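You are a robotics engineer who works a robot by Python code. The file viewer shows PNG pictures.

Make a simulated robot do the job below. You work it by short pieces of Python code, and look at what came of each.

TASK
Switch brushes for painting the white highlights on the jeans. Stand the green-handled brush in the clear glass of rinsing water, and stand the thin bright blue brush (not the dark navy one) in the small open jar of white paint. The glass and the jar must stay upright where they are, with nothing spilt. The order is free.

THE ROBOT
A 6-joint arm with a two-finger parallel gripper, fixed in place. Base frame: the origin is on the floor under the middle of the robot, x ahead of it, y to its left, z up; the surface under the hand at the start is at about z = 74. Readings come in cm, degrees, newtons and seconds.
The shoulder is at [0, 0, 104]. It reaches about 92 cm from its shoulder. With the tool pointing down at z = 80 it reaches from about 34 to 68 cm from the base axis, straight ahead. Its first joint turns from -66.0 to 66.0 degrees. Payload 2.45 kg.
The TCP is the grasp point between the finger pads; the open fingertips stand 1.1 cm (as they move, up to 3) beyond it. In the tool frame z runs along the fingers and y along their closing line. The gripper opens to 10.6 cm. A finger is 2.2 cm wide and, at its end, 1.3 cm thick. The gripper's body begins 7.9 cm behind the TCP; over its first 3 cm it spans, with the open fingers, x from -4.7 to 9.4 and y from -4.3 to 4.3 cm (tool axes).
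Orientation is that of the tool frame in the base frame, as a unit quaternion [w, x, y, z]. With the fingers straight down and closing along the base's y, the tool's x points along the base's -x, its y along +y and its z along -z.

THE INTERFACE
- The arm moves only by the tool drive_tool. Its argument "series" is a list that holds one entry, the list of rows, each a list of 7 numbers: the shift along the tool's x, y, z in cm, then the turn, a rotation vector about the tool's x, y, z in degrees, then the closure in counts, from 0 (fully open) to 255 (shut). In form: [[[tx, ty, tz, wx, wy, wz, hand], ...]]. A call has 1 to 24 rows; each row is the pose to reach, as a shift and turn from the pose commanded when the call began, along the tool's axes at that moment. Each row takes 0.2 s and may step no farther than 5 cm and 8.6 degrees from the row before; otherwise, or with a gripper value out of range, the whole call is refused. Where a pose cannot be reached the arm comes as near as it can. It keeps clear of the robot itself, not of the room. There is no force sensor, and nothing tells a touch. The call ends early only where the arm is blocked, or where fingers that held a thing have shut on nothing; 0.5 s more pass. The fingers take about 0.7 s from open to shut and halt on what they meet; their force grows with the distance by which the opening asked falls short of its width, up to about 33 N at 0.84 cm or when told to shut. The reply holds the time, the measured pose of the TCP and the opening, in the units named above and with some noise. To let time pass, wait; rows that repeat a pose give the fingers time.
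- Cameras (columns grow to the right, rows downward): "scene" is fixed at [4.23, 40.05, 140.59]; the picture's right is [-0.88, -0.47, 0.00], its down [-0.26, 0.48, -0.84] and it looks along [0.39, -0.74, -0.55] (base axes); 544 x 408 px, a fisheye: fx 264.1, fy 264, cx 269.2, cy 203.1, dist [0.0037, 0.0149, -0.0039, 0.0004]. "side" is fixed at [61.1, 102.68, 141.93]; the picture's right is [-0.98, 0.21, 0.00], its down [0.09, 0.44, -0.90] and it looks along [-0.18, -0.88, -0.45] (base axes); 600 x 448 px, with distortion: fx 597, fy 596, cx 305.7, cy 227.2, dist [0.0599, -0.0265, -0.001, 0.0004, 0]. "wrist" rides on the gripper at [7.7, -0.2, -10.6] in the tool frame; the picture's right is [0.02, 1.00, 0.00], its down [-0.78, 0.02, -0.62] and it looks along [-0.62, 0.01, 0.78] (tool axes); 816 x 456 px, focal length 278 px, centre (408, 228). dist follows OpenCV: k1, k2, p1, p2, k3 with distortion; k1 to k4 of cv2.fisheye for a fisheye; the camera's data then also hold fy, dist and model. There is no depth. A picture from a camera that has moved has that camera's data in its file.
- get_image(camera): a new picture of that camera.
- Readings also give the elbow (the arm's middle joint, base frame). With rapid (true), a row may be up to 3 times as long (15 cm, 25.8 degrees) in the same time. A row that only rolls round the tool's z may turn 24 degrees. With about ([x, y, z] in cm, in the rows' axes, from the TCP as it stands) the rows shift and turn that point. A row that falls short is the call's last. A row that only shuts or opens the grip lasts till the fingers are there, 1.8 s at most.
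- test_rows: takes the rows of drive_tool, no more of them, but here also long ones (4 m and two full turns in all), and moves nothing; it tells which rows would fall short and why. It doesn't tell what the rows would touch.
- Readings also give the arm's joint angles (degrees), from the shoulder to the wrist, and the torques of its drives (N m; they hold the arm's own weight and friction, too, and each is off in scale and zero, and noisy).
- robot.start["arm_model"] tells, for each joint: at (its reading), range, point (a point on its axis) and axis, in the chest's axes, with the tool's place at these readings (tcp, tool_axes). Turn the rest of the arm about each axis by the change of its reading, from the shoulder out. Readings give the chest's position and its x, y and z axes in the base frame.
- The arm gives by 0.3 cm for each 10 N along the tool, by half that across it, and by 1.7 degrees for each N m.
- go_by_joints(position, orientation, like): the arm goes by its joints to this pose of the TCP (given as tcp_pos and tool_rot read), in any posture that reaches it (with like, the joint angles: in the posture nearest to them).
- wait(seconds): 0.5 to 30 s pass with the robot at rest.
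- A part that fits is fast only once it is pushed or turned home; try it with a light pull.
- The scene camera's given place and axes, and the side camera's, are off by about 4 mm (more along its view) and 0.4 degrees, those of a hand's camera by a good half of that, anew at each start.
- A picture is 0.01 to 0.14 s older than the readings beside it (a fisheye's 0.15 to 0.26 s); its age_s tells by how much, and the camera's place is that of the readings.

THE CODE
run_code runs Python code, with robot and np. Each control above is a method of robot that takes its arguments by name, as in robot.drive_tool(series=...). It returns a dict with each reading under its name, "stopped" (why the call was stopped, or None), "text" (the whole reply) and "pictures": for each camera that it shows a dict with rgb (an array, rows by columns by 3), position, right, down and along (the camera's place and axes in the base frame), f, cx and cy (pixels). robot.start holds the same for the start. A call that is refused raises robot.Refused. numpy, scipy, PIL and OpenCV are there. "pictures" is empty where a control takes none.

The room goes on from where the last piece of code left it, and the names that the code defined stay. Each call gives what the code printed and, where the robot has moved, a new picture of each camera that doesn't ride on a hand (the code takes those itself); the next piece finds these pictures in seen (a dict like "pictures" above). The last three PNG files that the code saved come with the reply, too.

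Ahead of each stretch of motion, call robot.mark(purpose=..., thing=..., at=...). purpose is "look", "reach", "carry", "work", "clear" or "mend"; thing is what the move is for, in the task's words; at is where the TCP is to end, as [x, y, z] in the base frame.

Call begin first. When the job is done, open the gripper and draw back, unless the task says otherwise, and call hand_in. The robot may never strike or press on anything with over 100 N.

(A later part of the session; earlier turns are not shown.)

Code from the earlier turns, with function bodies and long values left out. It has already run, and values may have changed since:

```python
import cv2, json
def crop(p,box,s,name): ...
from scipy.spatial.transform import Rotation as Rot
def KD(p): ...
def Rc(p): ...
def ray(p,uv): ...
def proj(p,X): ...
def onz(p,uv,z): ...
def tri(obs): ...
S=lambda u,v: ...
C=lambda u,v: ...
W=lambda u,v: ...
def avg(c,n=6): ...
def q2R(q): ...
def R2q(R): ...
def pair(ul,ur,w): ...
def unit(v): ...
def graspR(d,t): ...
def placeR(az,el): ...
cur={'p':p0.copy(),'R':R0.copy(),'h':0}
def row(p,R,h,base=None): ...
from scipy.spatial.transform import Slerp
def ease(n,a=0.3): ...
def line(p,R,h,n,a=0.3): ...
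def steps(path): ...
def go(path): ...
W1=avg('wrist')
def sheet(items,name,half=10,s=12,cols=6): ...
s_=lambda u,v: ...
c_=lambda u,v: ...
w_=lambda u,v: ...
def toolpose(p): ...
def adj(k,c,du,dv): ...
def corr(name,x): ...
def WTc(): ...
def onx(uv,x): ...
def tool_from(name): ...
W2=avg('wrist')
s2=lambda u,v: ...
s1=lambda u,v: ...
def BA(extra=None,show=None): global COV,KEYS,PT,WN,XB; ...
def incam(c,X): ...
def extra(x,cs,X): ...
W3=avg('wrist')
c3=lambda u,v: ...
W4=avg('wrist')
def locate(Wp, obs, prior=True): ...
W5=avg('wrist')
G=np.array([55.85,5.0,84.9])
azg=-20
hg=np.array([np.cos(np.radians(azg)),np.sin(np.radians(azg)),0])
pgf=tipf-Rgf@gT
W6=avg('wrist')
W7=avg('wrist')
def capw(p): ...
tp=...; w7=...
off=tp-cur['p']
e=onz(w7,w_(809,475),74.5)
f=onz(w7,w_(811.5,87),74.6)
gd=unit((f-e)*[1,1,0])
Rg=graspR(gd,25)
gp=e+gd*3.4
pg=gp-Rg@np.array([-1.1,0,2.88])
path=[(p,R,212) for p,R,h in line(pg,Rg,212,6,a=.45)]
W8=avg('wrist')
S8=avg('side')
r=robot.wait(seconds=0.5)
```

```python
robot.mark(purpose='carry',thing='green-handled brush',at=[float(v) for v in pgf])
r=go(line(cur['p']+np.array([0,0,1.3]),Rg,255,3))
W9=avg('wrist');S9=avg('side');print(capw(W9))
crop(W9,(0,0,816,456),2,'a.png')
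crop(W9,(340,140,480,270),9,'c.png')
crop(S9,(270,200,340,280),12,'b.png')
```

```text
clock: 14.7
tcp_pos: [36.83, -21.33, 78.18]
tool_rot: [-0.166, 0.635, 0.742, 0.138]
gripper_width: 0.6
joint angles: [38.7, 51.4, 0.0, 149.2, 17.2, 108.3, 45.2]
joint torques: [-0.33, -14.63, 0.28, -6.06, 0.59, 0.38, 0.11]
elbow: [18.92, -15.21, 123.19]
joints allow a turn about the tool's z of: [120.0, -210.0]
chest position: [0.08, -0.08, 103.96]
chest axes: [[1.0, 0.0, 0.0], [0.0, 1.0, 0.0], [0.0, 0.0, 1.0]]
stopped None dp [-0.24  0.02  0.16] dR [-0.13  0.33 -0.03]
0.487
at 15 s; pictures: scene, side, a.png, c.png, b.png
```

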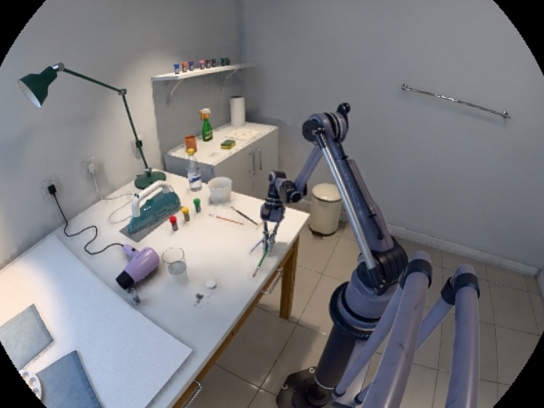

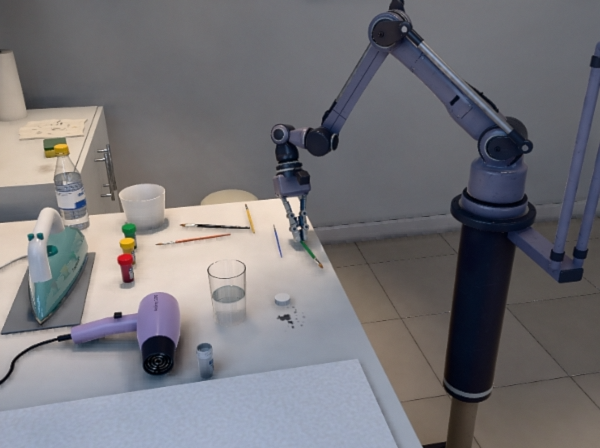

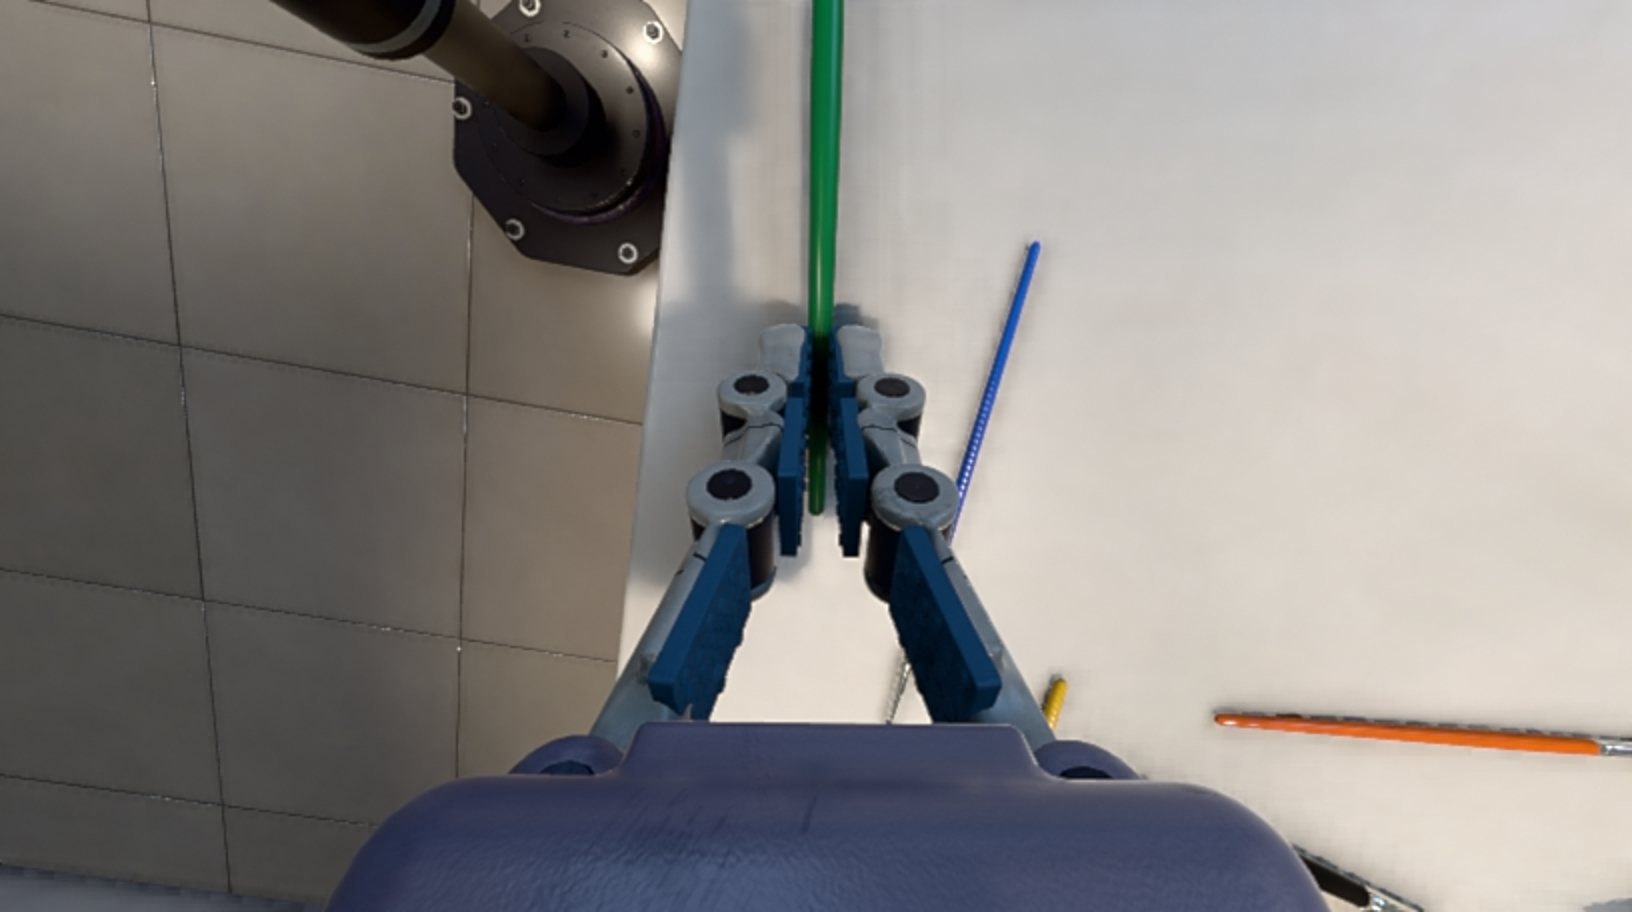

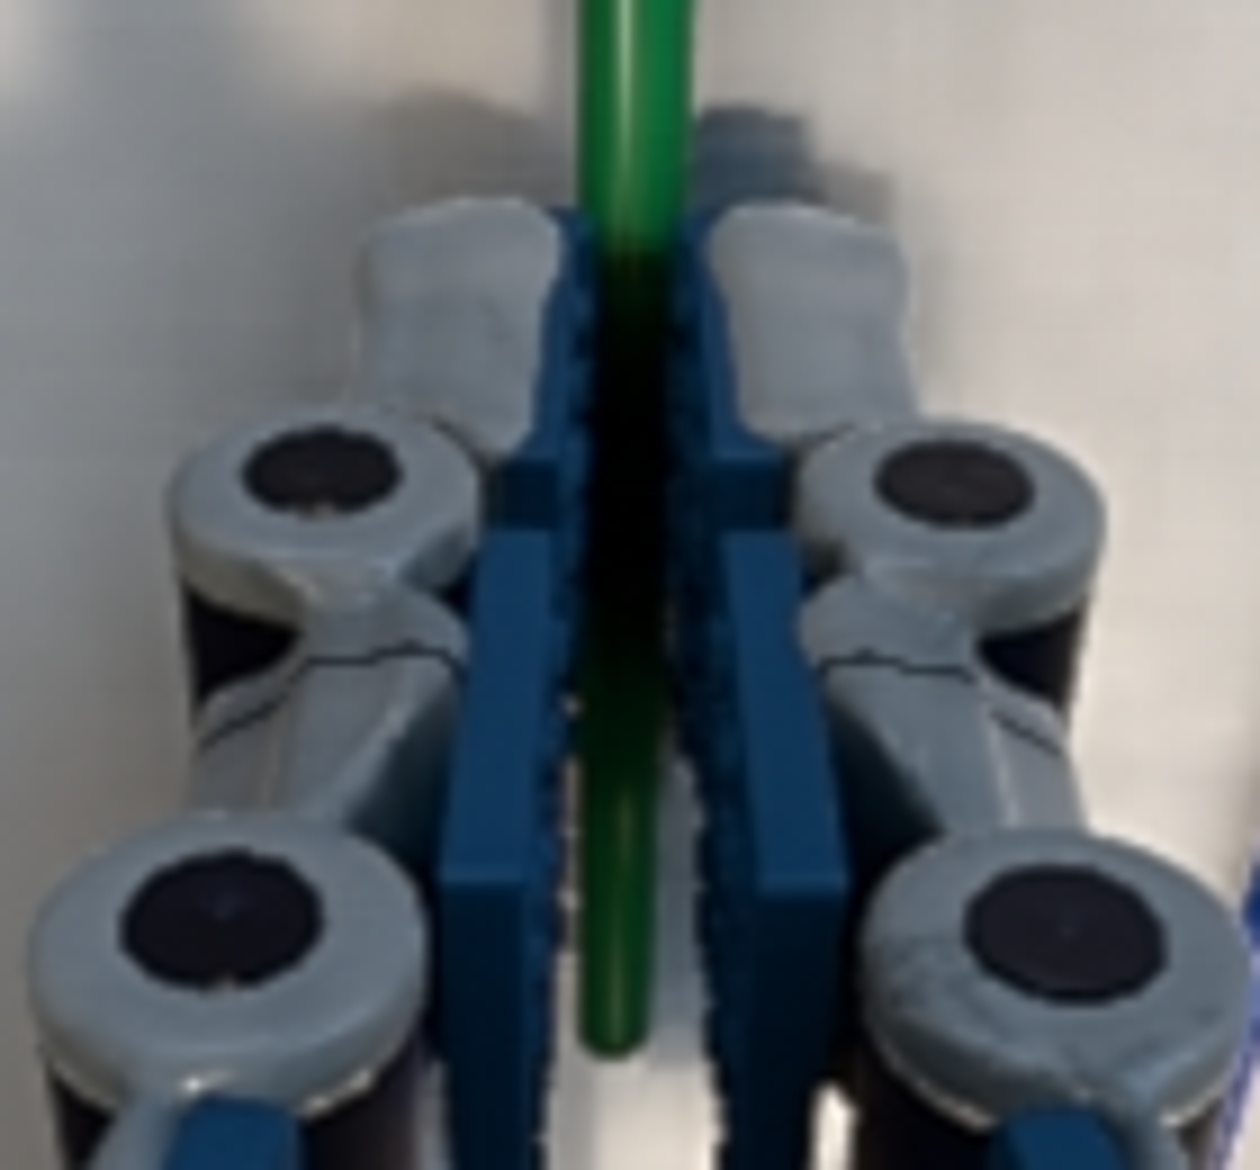

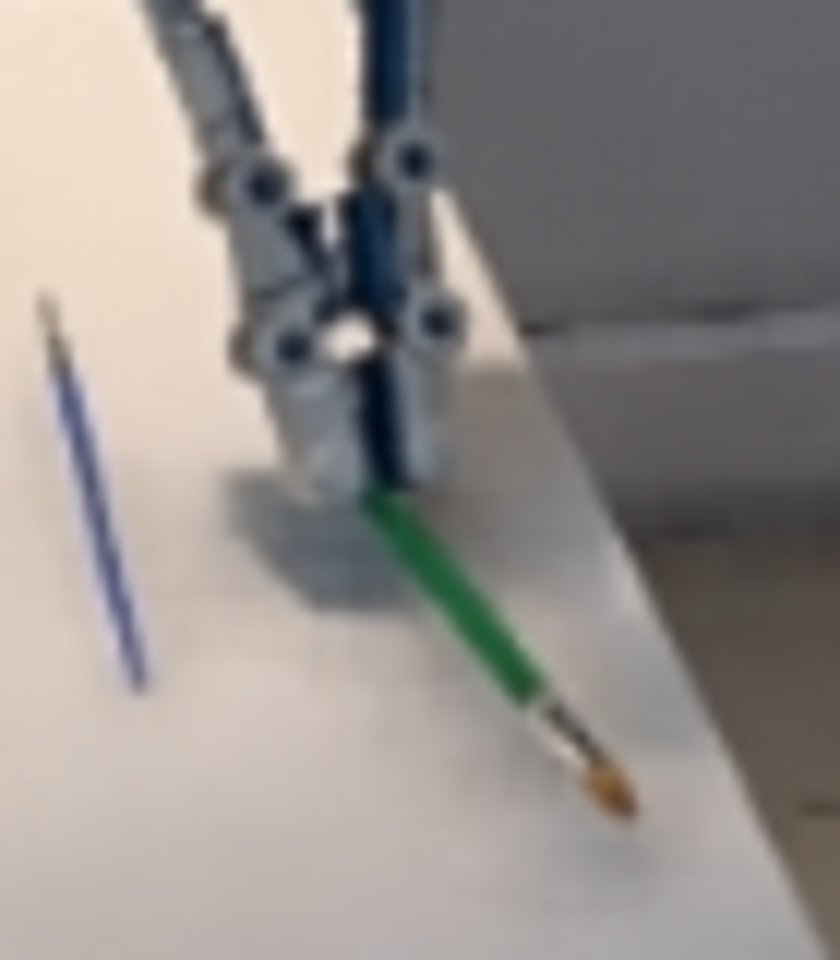

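```python
tp,tR,w8=locate(W8,{'b_end':w_(1053,235),'r_end':w_(1238,742.5),'y_end':w_(1076,702),'bolt0':w_(649,27),'bolt2':w_(624,252),'bolt3':w_(509,229),'bolt4':w_(455,105)})
print(tp)
gE=tR.T@(onz(w8,w_(816,515),74.5)-tp);gT=tR.T@(onz(corr('S',XB),s2(634,873),74.46)-tp);print(gE,gT,np.linalg.norm(gE-gT))
def bez(pts,s):
    pts=[np.array(p,float) for p in pts]
    while len(pts)>1: pts=[a+(b-a)*s for a,b in zip(pts,pts[1:])]
    return pts[0]
def curve(ctrl,R,h,n,a=.3,r0=0.,r1=1.):
    sl=Slerp([0,1],Rot.from_matrix([cur['R'],R]));E=np.r_[0,ease(1000,a)];T=np.linspace(0,1,1001);out=[]
    for t in np.arange(1,n+1)/n:
        s=np.interp(t,T,E);u=np.interp((t-r0)/(r1-r0),T,E)
        out.append((bez([cur['p']]+list(ctrl),s),sl(min(u,1)).as_matrix(),cur['h']+(h-cur['h'])*s))
    return out
Rg1=placeR(azg,40);tip1=G+1.0*hg+[0,0,2.5];pg1=tip1-Rg1@gT;print(pg1)
path=curve([cur['p']+[2,2,14],pg1+[-12,-8,2],pg1],Rg1,255,22,a=.25,r0=.06)
print(steps(path).max(0))
for p,R,h in path:
    wc=p-22.6*R[:,2];t=p+R@gT;print(p,t,round(np.linalg.norm((t-G)[:2]),1),'wrist r',round(np.hypot(*wc[:2]),1),round(wc[2],1),'cam',p+R@[9.4,0,-9])
print(robot.test_rows(series=[[row(*w) for w in path]])['text'])
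```

```text
res [-0.2 -0.  -0.1 -0.   0.4  0.1  0.2  0.1 -0.   0.2 -0.1 -0.3 -0.  -0.1]
[ 36.89 -21.33  76.94]
[-3.92 -0.    0.86] [12.19 -0.09  8.46] 17.819456502897435
[ 58.09   4.28 102.18]
[2.67 5.75]
[ 37.13 -21.29  78.44] [34.75 -6.86 75.92] 24.2 wrist r 49.3 98.9 cam [ 36.39 -16.63  90.57]
[ 37.26 -21.13  79.29] [34.82 -6.73 76.66] 24.1 wrist r 49.2 99.8 cam [ 36.43 -16.4   91.38]
[ 37.49 -20.84  80.57] [34.84 -6.53 77.61] 24.0 wrist r 48.8 101.3 cam [ 36.38 -15.88  92.55]
[ 37.84 -20.33  82.26] [34.89 -6.21 78.77] 23.8 wrist r 48.1 103.3 cam [ 36.27 -15.03  94.04]
[ 38.35 -19.53  84.33] [35.   -5.7  80.09] 23.4 wrist r 47.1 105.8 cam [ 36.14 -13.78  95.79]
[ 39.02 -18.44  86.56] [35.22 -5.06 81.37] 23.0 wrist r 45.8 108.4 cam [ 35.97 -12.17  97.55]
[ 39.78 -17.18  88.7 ] [35.56 -4.39 82.46] 22.4 wrist r 44.3 110.8 cam [ 35.81 -10.41  99.09]
[ 40.64 -15.75  90.74] [36.1  -3.64 83.46] 21.6 wrist r 42.9 113.0 cam [ 35.75  -8.58 100.44]
[ 41.61 -14.19  92.67] [36.83 -2.85 84.38] 20.6 wrist r 41.7 115.0 cam [ 35.81  -6.72 101.61]
[ 42.67 -12.53  94.46] [37.75 -2.02 85.21] 19.4 wrist r 40.6 116.6 cam [ 36.    -4.85 102.58]
[ 43.84 -10.78  96.11] [38.88 -1.17 85.94] 18.1 wrist r 39.7 118.0 cam [ 36.33  -2.99 103.35]
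[45.1  -8.97 97.6 ] [40.2  -0.31 86.58] 16.5 wrist r 39.1 119.1 cam [ 36.8   -1.18 103.91]
[46.46 -7.12 98.91] [41.72  0.53 87.11] 14.8 wrist r 38.8 119.9 cam [ 37.42   0.56 104.26]
[ 47.93  -5.26 100.04] [43.43  1.34 87.52] 12.9 wrist r 38.8 120.4 cam [ 38.21   2.21 104.4 ]
[ 49.49  -3.42 100.96] [45.34  2.12 87.83] 10.9 wrist r 39.0 120.6 cam [ 39.16   3.75 104.31]
[ 51.15  -1.61 101.67] [47.44  2.84 88.  ] 8.7 wrist r 39.6 120.4 cam [ 40.28   5.15 104.01]
[ 52.91   0.13 102.14] [49.73  3.49 88.04] 6.3 wrist r 40.3 119.9 cam [ 41.58   6.4  103.47]
[ 54.57   1.62 102.36] [51.96  3.96 87.94] 4.0 wrist r 41.1 119.1 cam [ 42.89   7.34 102.75]
[ 55.96   2.74 102.39] [53.85  4.28 87.78] 2.1 wrist r 41.8 118.3 cam [ 44.05   7.97 102.03]
[ 57.02   3.54 102.32] [55.31  4.48 87.61] 0.7 wrist r 42.4 117.5 cam [ 44.97   8.37 101.42]
[ 57.74   4.05 102.24] [56.3   4.6  87.47] 0.6 wrist r 42.8 117.0 cam [ 45.62   8.6  100.98]
[ 58.09   4.28 102.18] [56.79  4.66 87.4 ] 1.0 wrist r 43.1 116.7 cam [ 45.94   8.71 100.77]
every row is in reach
at 15 s; pictures: scene, side
```

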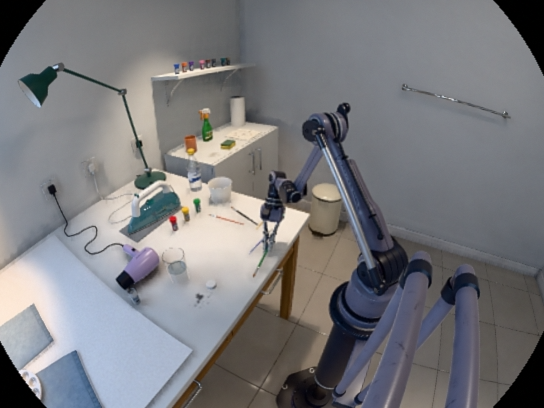

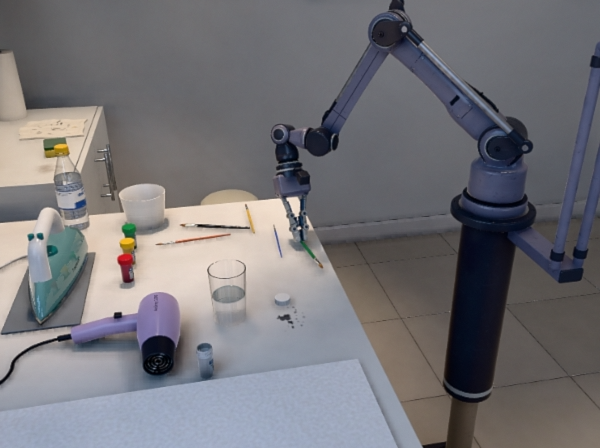

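```python
path=curve([cur['p']+[2,2,14],pg1+[-12,-8,2],pg1],Rg1,255,19,a=.25,r0=.06)
r=go(path)
W10=avg('wrist');S10=avg('side');C10=avg('scene');print(capw(W10))
crop(W10,(0,0,816,456),2,'a.png')
crop(S10,(160,140,330,390),4,'b.png')
crop(C10,(110,170,230,320),7,'c.png')
t=cur['p']+cur['R']@gT
print(proj(corr('S',XB),t),proj(corr('C',XB),t))
```

```text
clock: 18.9
tcp_pos: [58.01, 4.25, 102.25]
tool_rot: [0.417, 0.155, 0.893, -0.075]
gripper_width: 0.6
joint angles: [-13.8, 17.9, 0.0, 125.9, -33.7, 50.5, 46.0]
joint torques: [0.19, -11.94, 0.19, -9.76, -0.54, -0.9, 0.04]
elbow: [9.23, 2.34, 133.53]
joints allow a turn about the tool's z of: [120.0, -210.0]
chest position: [0.08, -0.08, 103.96]
chest axes: [[1.0, 0.0, 0.0], [0.0, 1.0, 0.0], [0.0, 0.0, 1.0]]
stopped None dp [-0.08 -0.03  0.07] dR [-0.29 -0.01  0.18]
0.475
[[220.37 256.78]] [[169.48 247.19]]
at 19 s; pictures: scene, side, a.png, b.png, c.png
```

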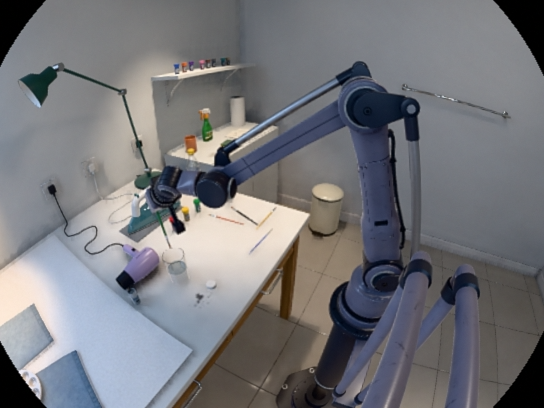

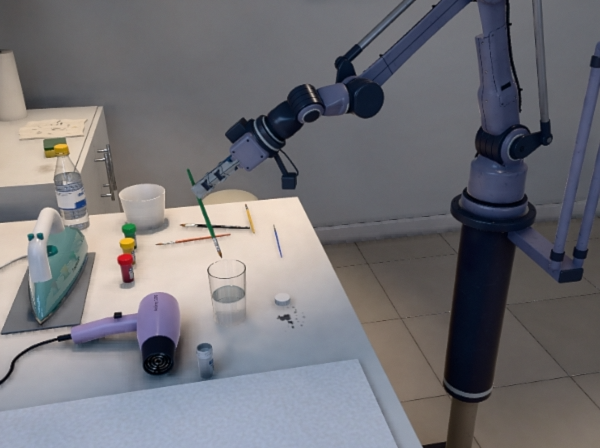

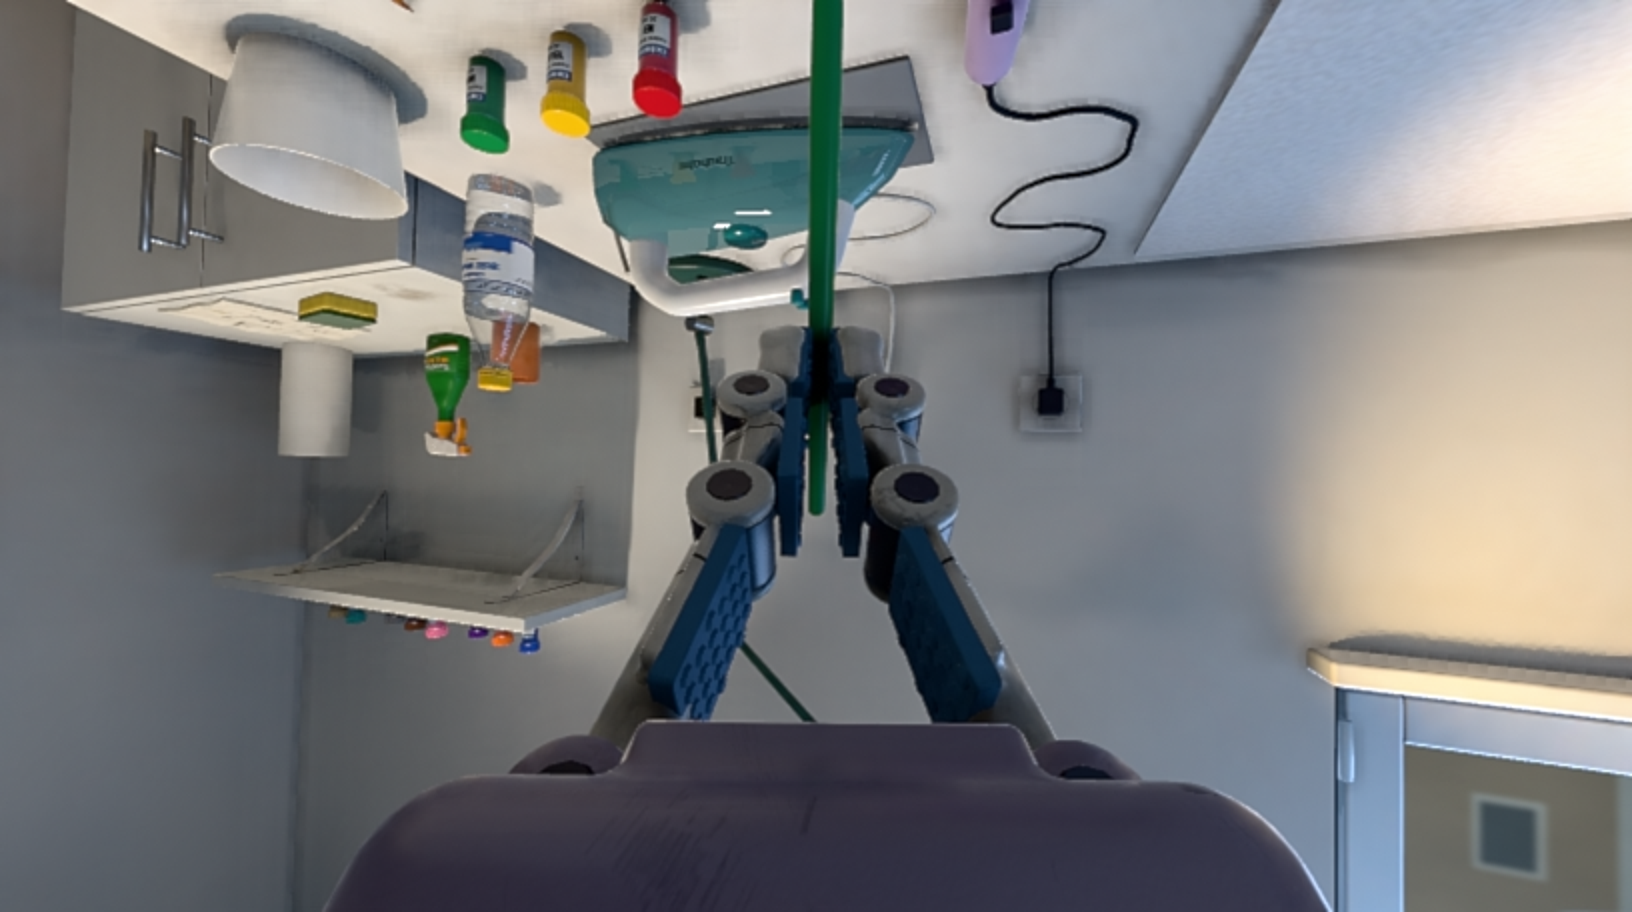

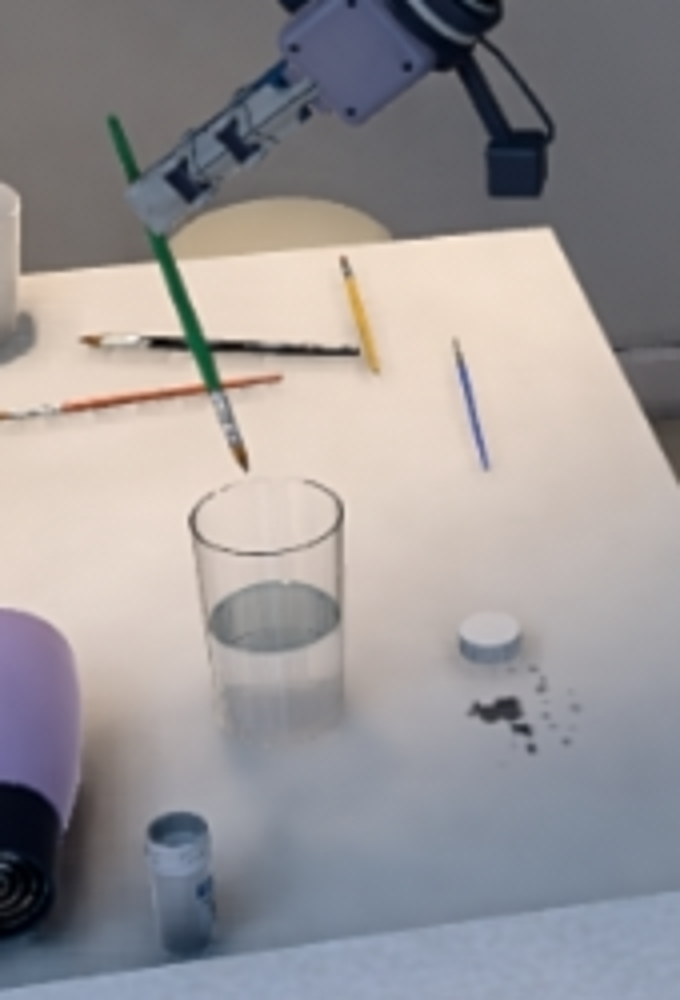

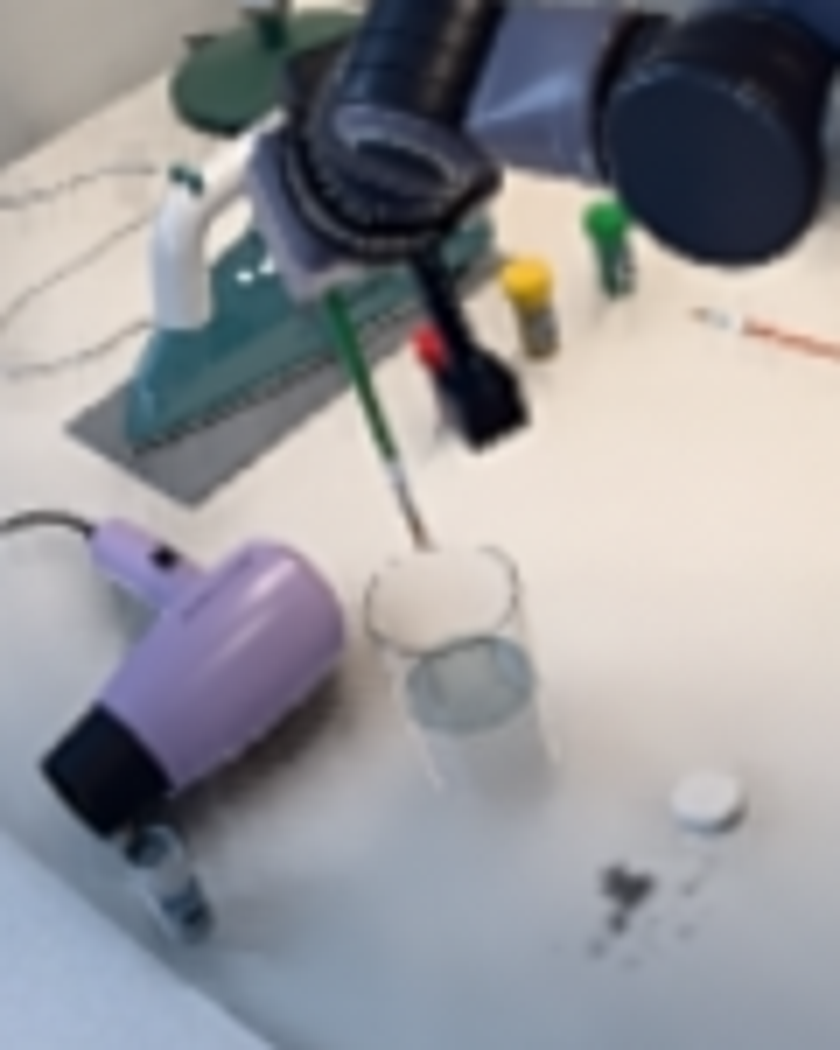

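```python
cS,cC=corr('S',XB),corr('C',XB)
t,_=tri([(cS,(221.25,257.5)),(cC,(170.5,247.8))]);print(t,_,cur['p']+cur['R']@gT)
gT=0.5*gT+0.5*cur['R'].T@(t-cur['p']);print(gT)
Rgf=placeR(azg,49);tipf=G-1.8*hg;tipf[2]=75.0;pgf=tipf-Rgf@gT
sl=Slerp([0,1],Rot.from_matrix([cur['R'],Rgf]));t0=cur['p']+cur['R']@gT
path=[]
for s in ease(10,.4):
    R=sl(min(s,1)).as_matrix();t=t0+(tipf-t0)*s;p=t-R@gT;path.append((p,R,255))
    e=p+R@gE;x=t+(e-t)*(84.9-t[2])/(e[2]-t[2]);print(t,round(np.linalg.norm((x-G)[:2]),2),(p+R@[1.15,0,2.9])[2].round(1))
print(robot.test_rows(series=[[row(*w) for w in path]])['text'])
robot.mark(purpose='carry',thing='green-handled brush',at=[float(v) for v in pgf])
r=go(path)
W11=avg('wrist');S11=avg('side');C11=avg('scene');print(capw(W11))
crop(W11,(0,0,816,456),2,'a.png')
crop(S11,(160,200,330,390),5,'b.png')
crop(C11,(110,190,230,320),7,'c.png')
```

```text
[56.62  4.47 87.11] [0.02, 0.02] [56.79  4.66 87.4 ]
[12.34 -0.21  8.52]
[56.63  4.6  86.87] 0.36 99.0
[56.45  4.67 86.03] 0.38 98.2
[56.18  4.78 84.72] 0.45 96.8
[55.82  4.93 82.97] 0.62 95.0
[55.43  5.09 81.12] 0.9 93.0
[55.05  5.25 79.27] 1.28 91.1
[54.68  5.4  77.53] 1.73 89.3
[54.41  5.51 76.22] 2.14 87.9
[54.24  5.58 75.38] 2.43 87.0
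[54.16  5.62 75.  ] 2.56 86.6
every row is in reach
clock: 21.2
tcp_pos: [57.68, 4.53, 89.6]
tool_rot: [0.347, 0.159, 0.922, -0.065]
gripper_width: 0.6
joint angles: [-12.6, 34.3, 0.0, 143.6, -25.6, 56.2, 40.1]
joint torques: [-1.28, -12.95, 0.03, -7.17, -0.3, -0.5, 0.15]
elbow: [17.14, 3.99, 129.62]
joints allow a turn about the tool's z of: [130.0, -210.0]
chest position: [0.08, -0.08, 103.96]
chest axes: [[1.0, 0.0, 0.0], [0.0, 1.0, 0.0], [0.0, 0.0, 1.0]]
stopped None dp [-0.04 -0.01  0.07] dR [-0.63 -0.14  0.23]
0.478
at 21 s; pictures: scene, side, a.png, b.png, c.png
```

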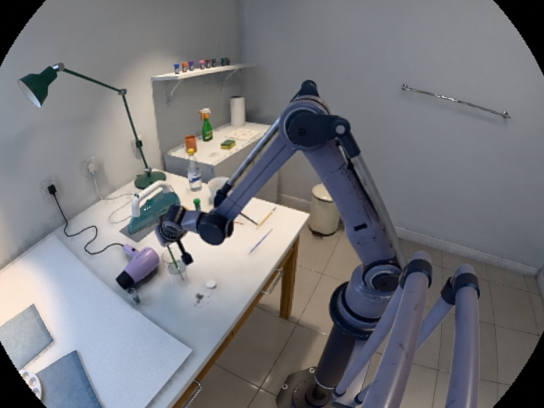

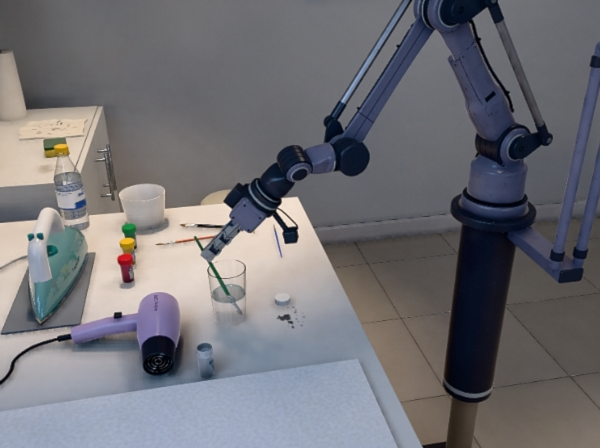

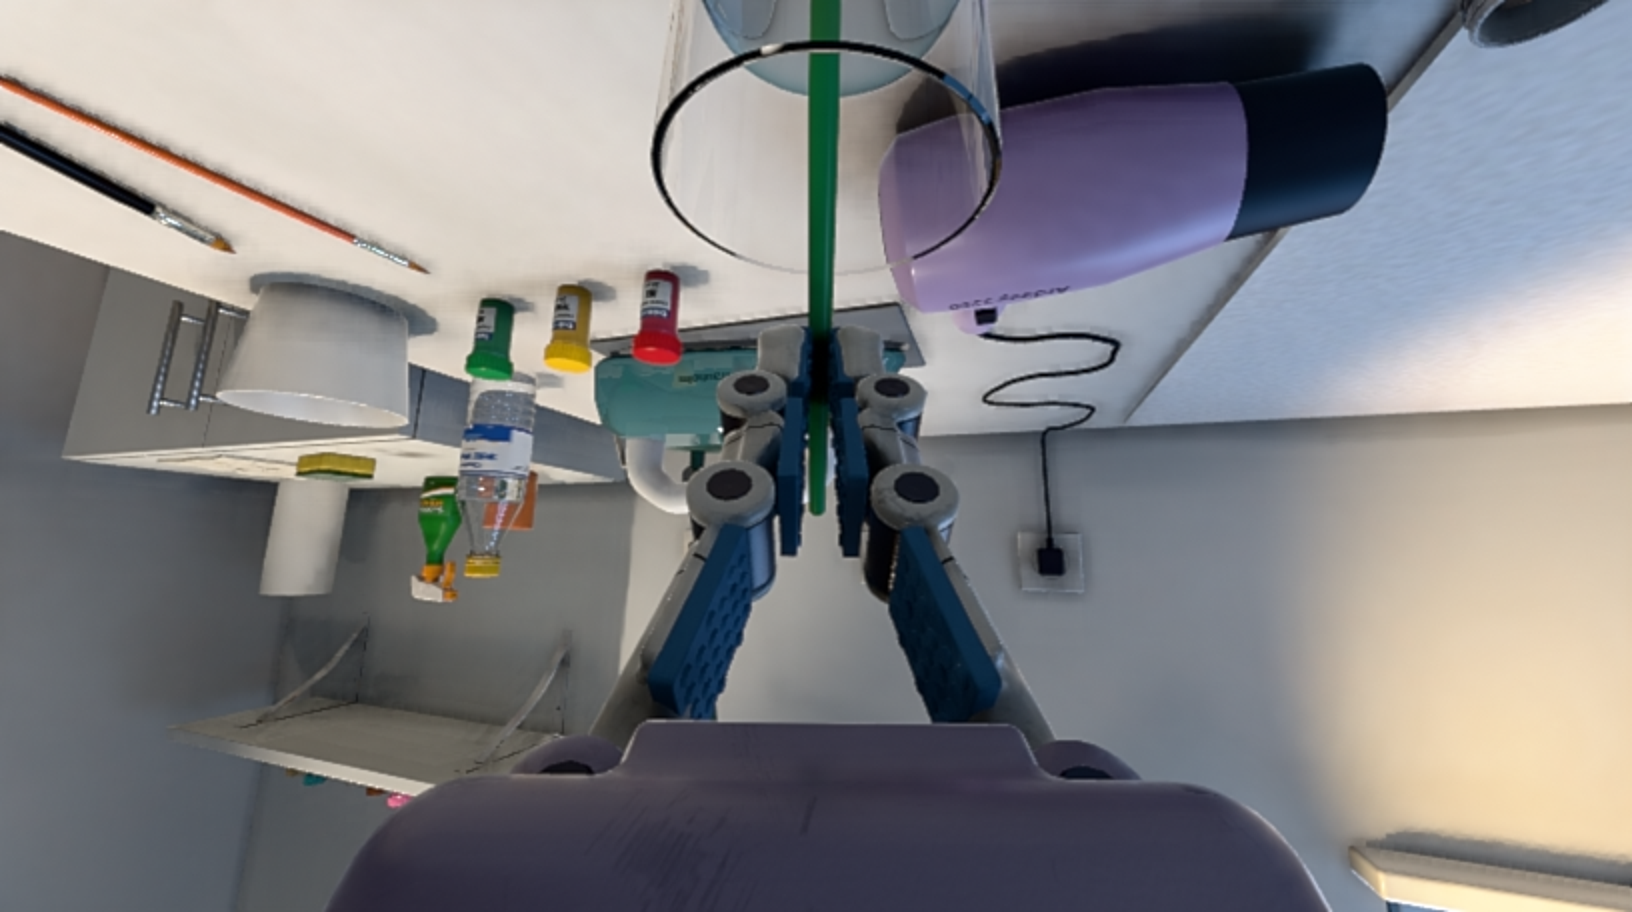

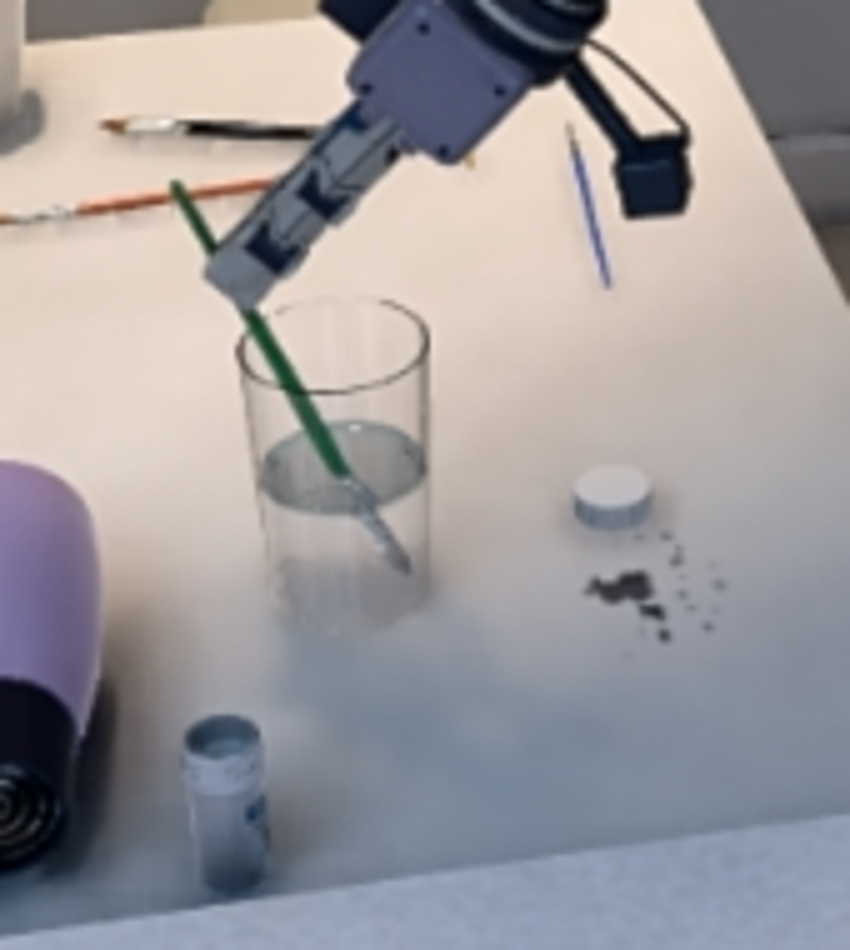

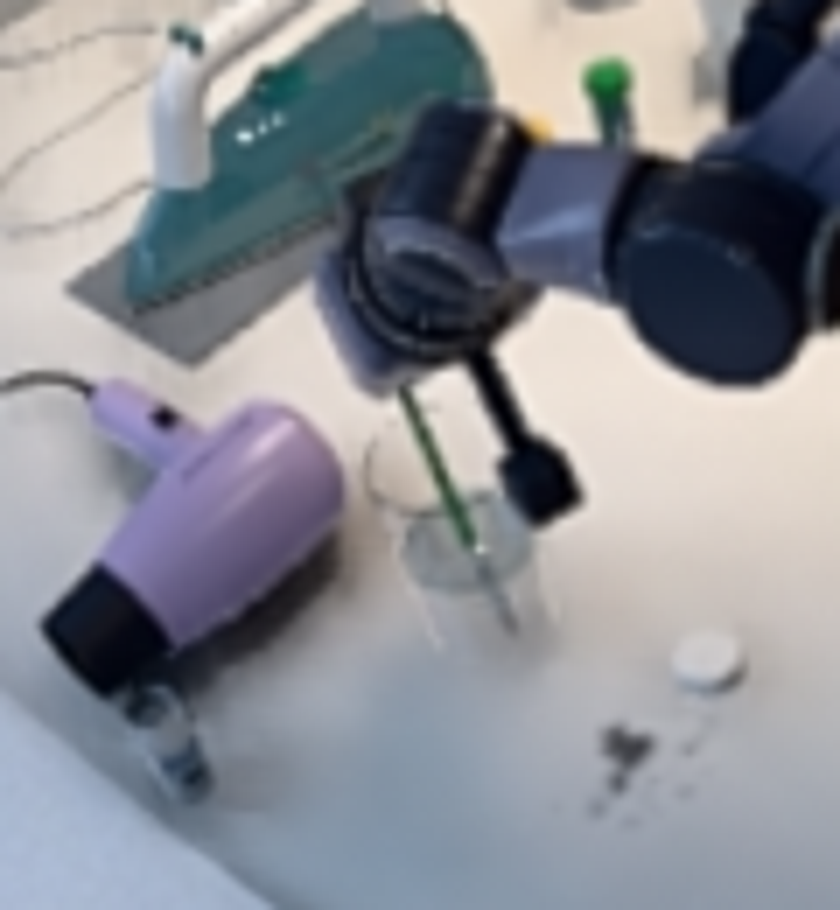

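```python
pb=cur['p']-6.5*hg+[0,0,3.0]
robot.mark(purpose='clear',thing='green-handled brush',at=[float(v) for v in pb])
path=[(cur['p'],cur['R'],195)]*3+[(p,R,195) for p,R,h in line(pb,cur['R'],195,5,a=.4)]
r=go(path)
W12=avg('wrist');S12=avg('side');C12=avg('scene');print(capw(W12))
crop(W12,(0,0,816,456),2,'a.png')
crop(S12,(160,200,330,390),5,'b.png')
crop(C12,(110,190,230,320),7,'c.png')
```

```text
clock: 23.5
tcp_pos: [51.47, 6.92, 92.63]
tool_rot: [0.345, 0.161, 0.923, -0.061]
gripper_width: 2.5
joint angles: [-17.6, 23.0, 0.0, 143.3, -28.0, 58.6, 45.4]
joint torques: [-0.09, -10.86, 0.19, -7.96, -0.53, -0.79, 0.03]
elbow: [11.59, 3.5, 132.65]
joints allow a turn about the tool's z of: [120.0, -210.0]
chest position: [0.08, -0.08, 103.96]
chest axes: [[1.0, 0.0, 0.0], [0.0, 1.0, 0.0], [0.0, 0.0, 1.0]]
stopped None dp [-0.15  0.16  0.1 ] dR [-0.08  0.03  0.18]
2.5
at 24 s; pictures: scene, side, a.png, b.png, c.png
```

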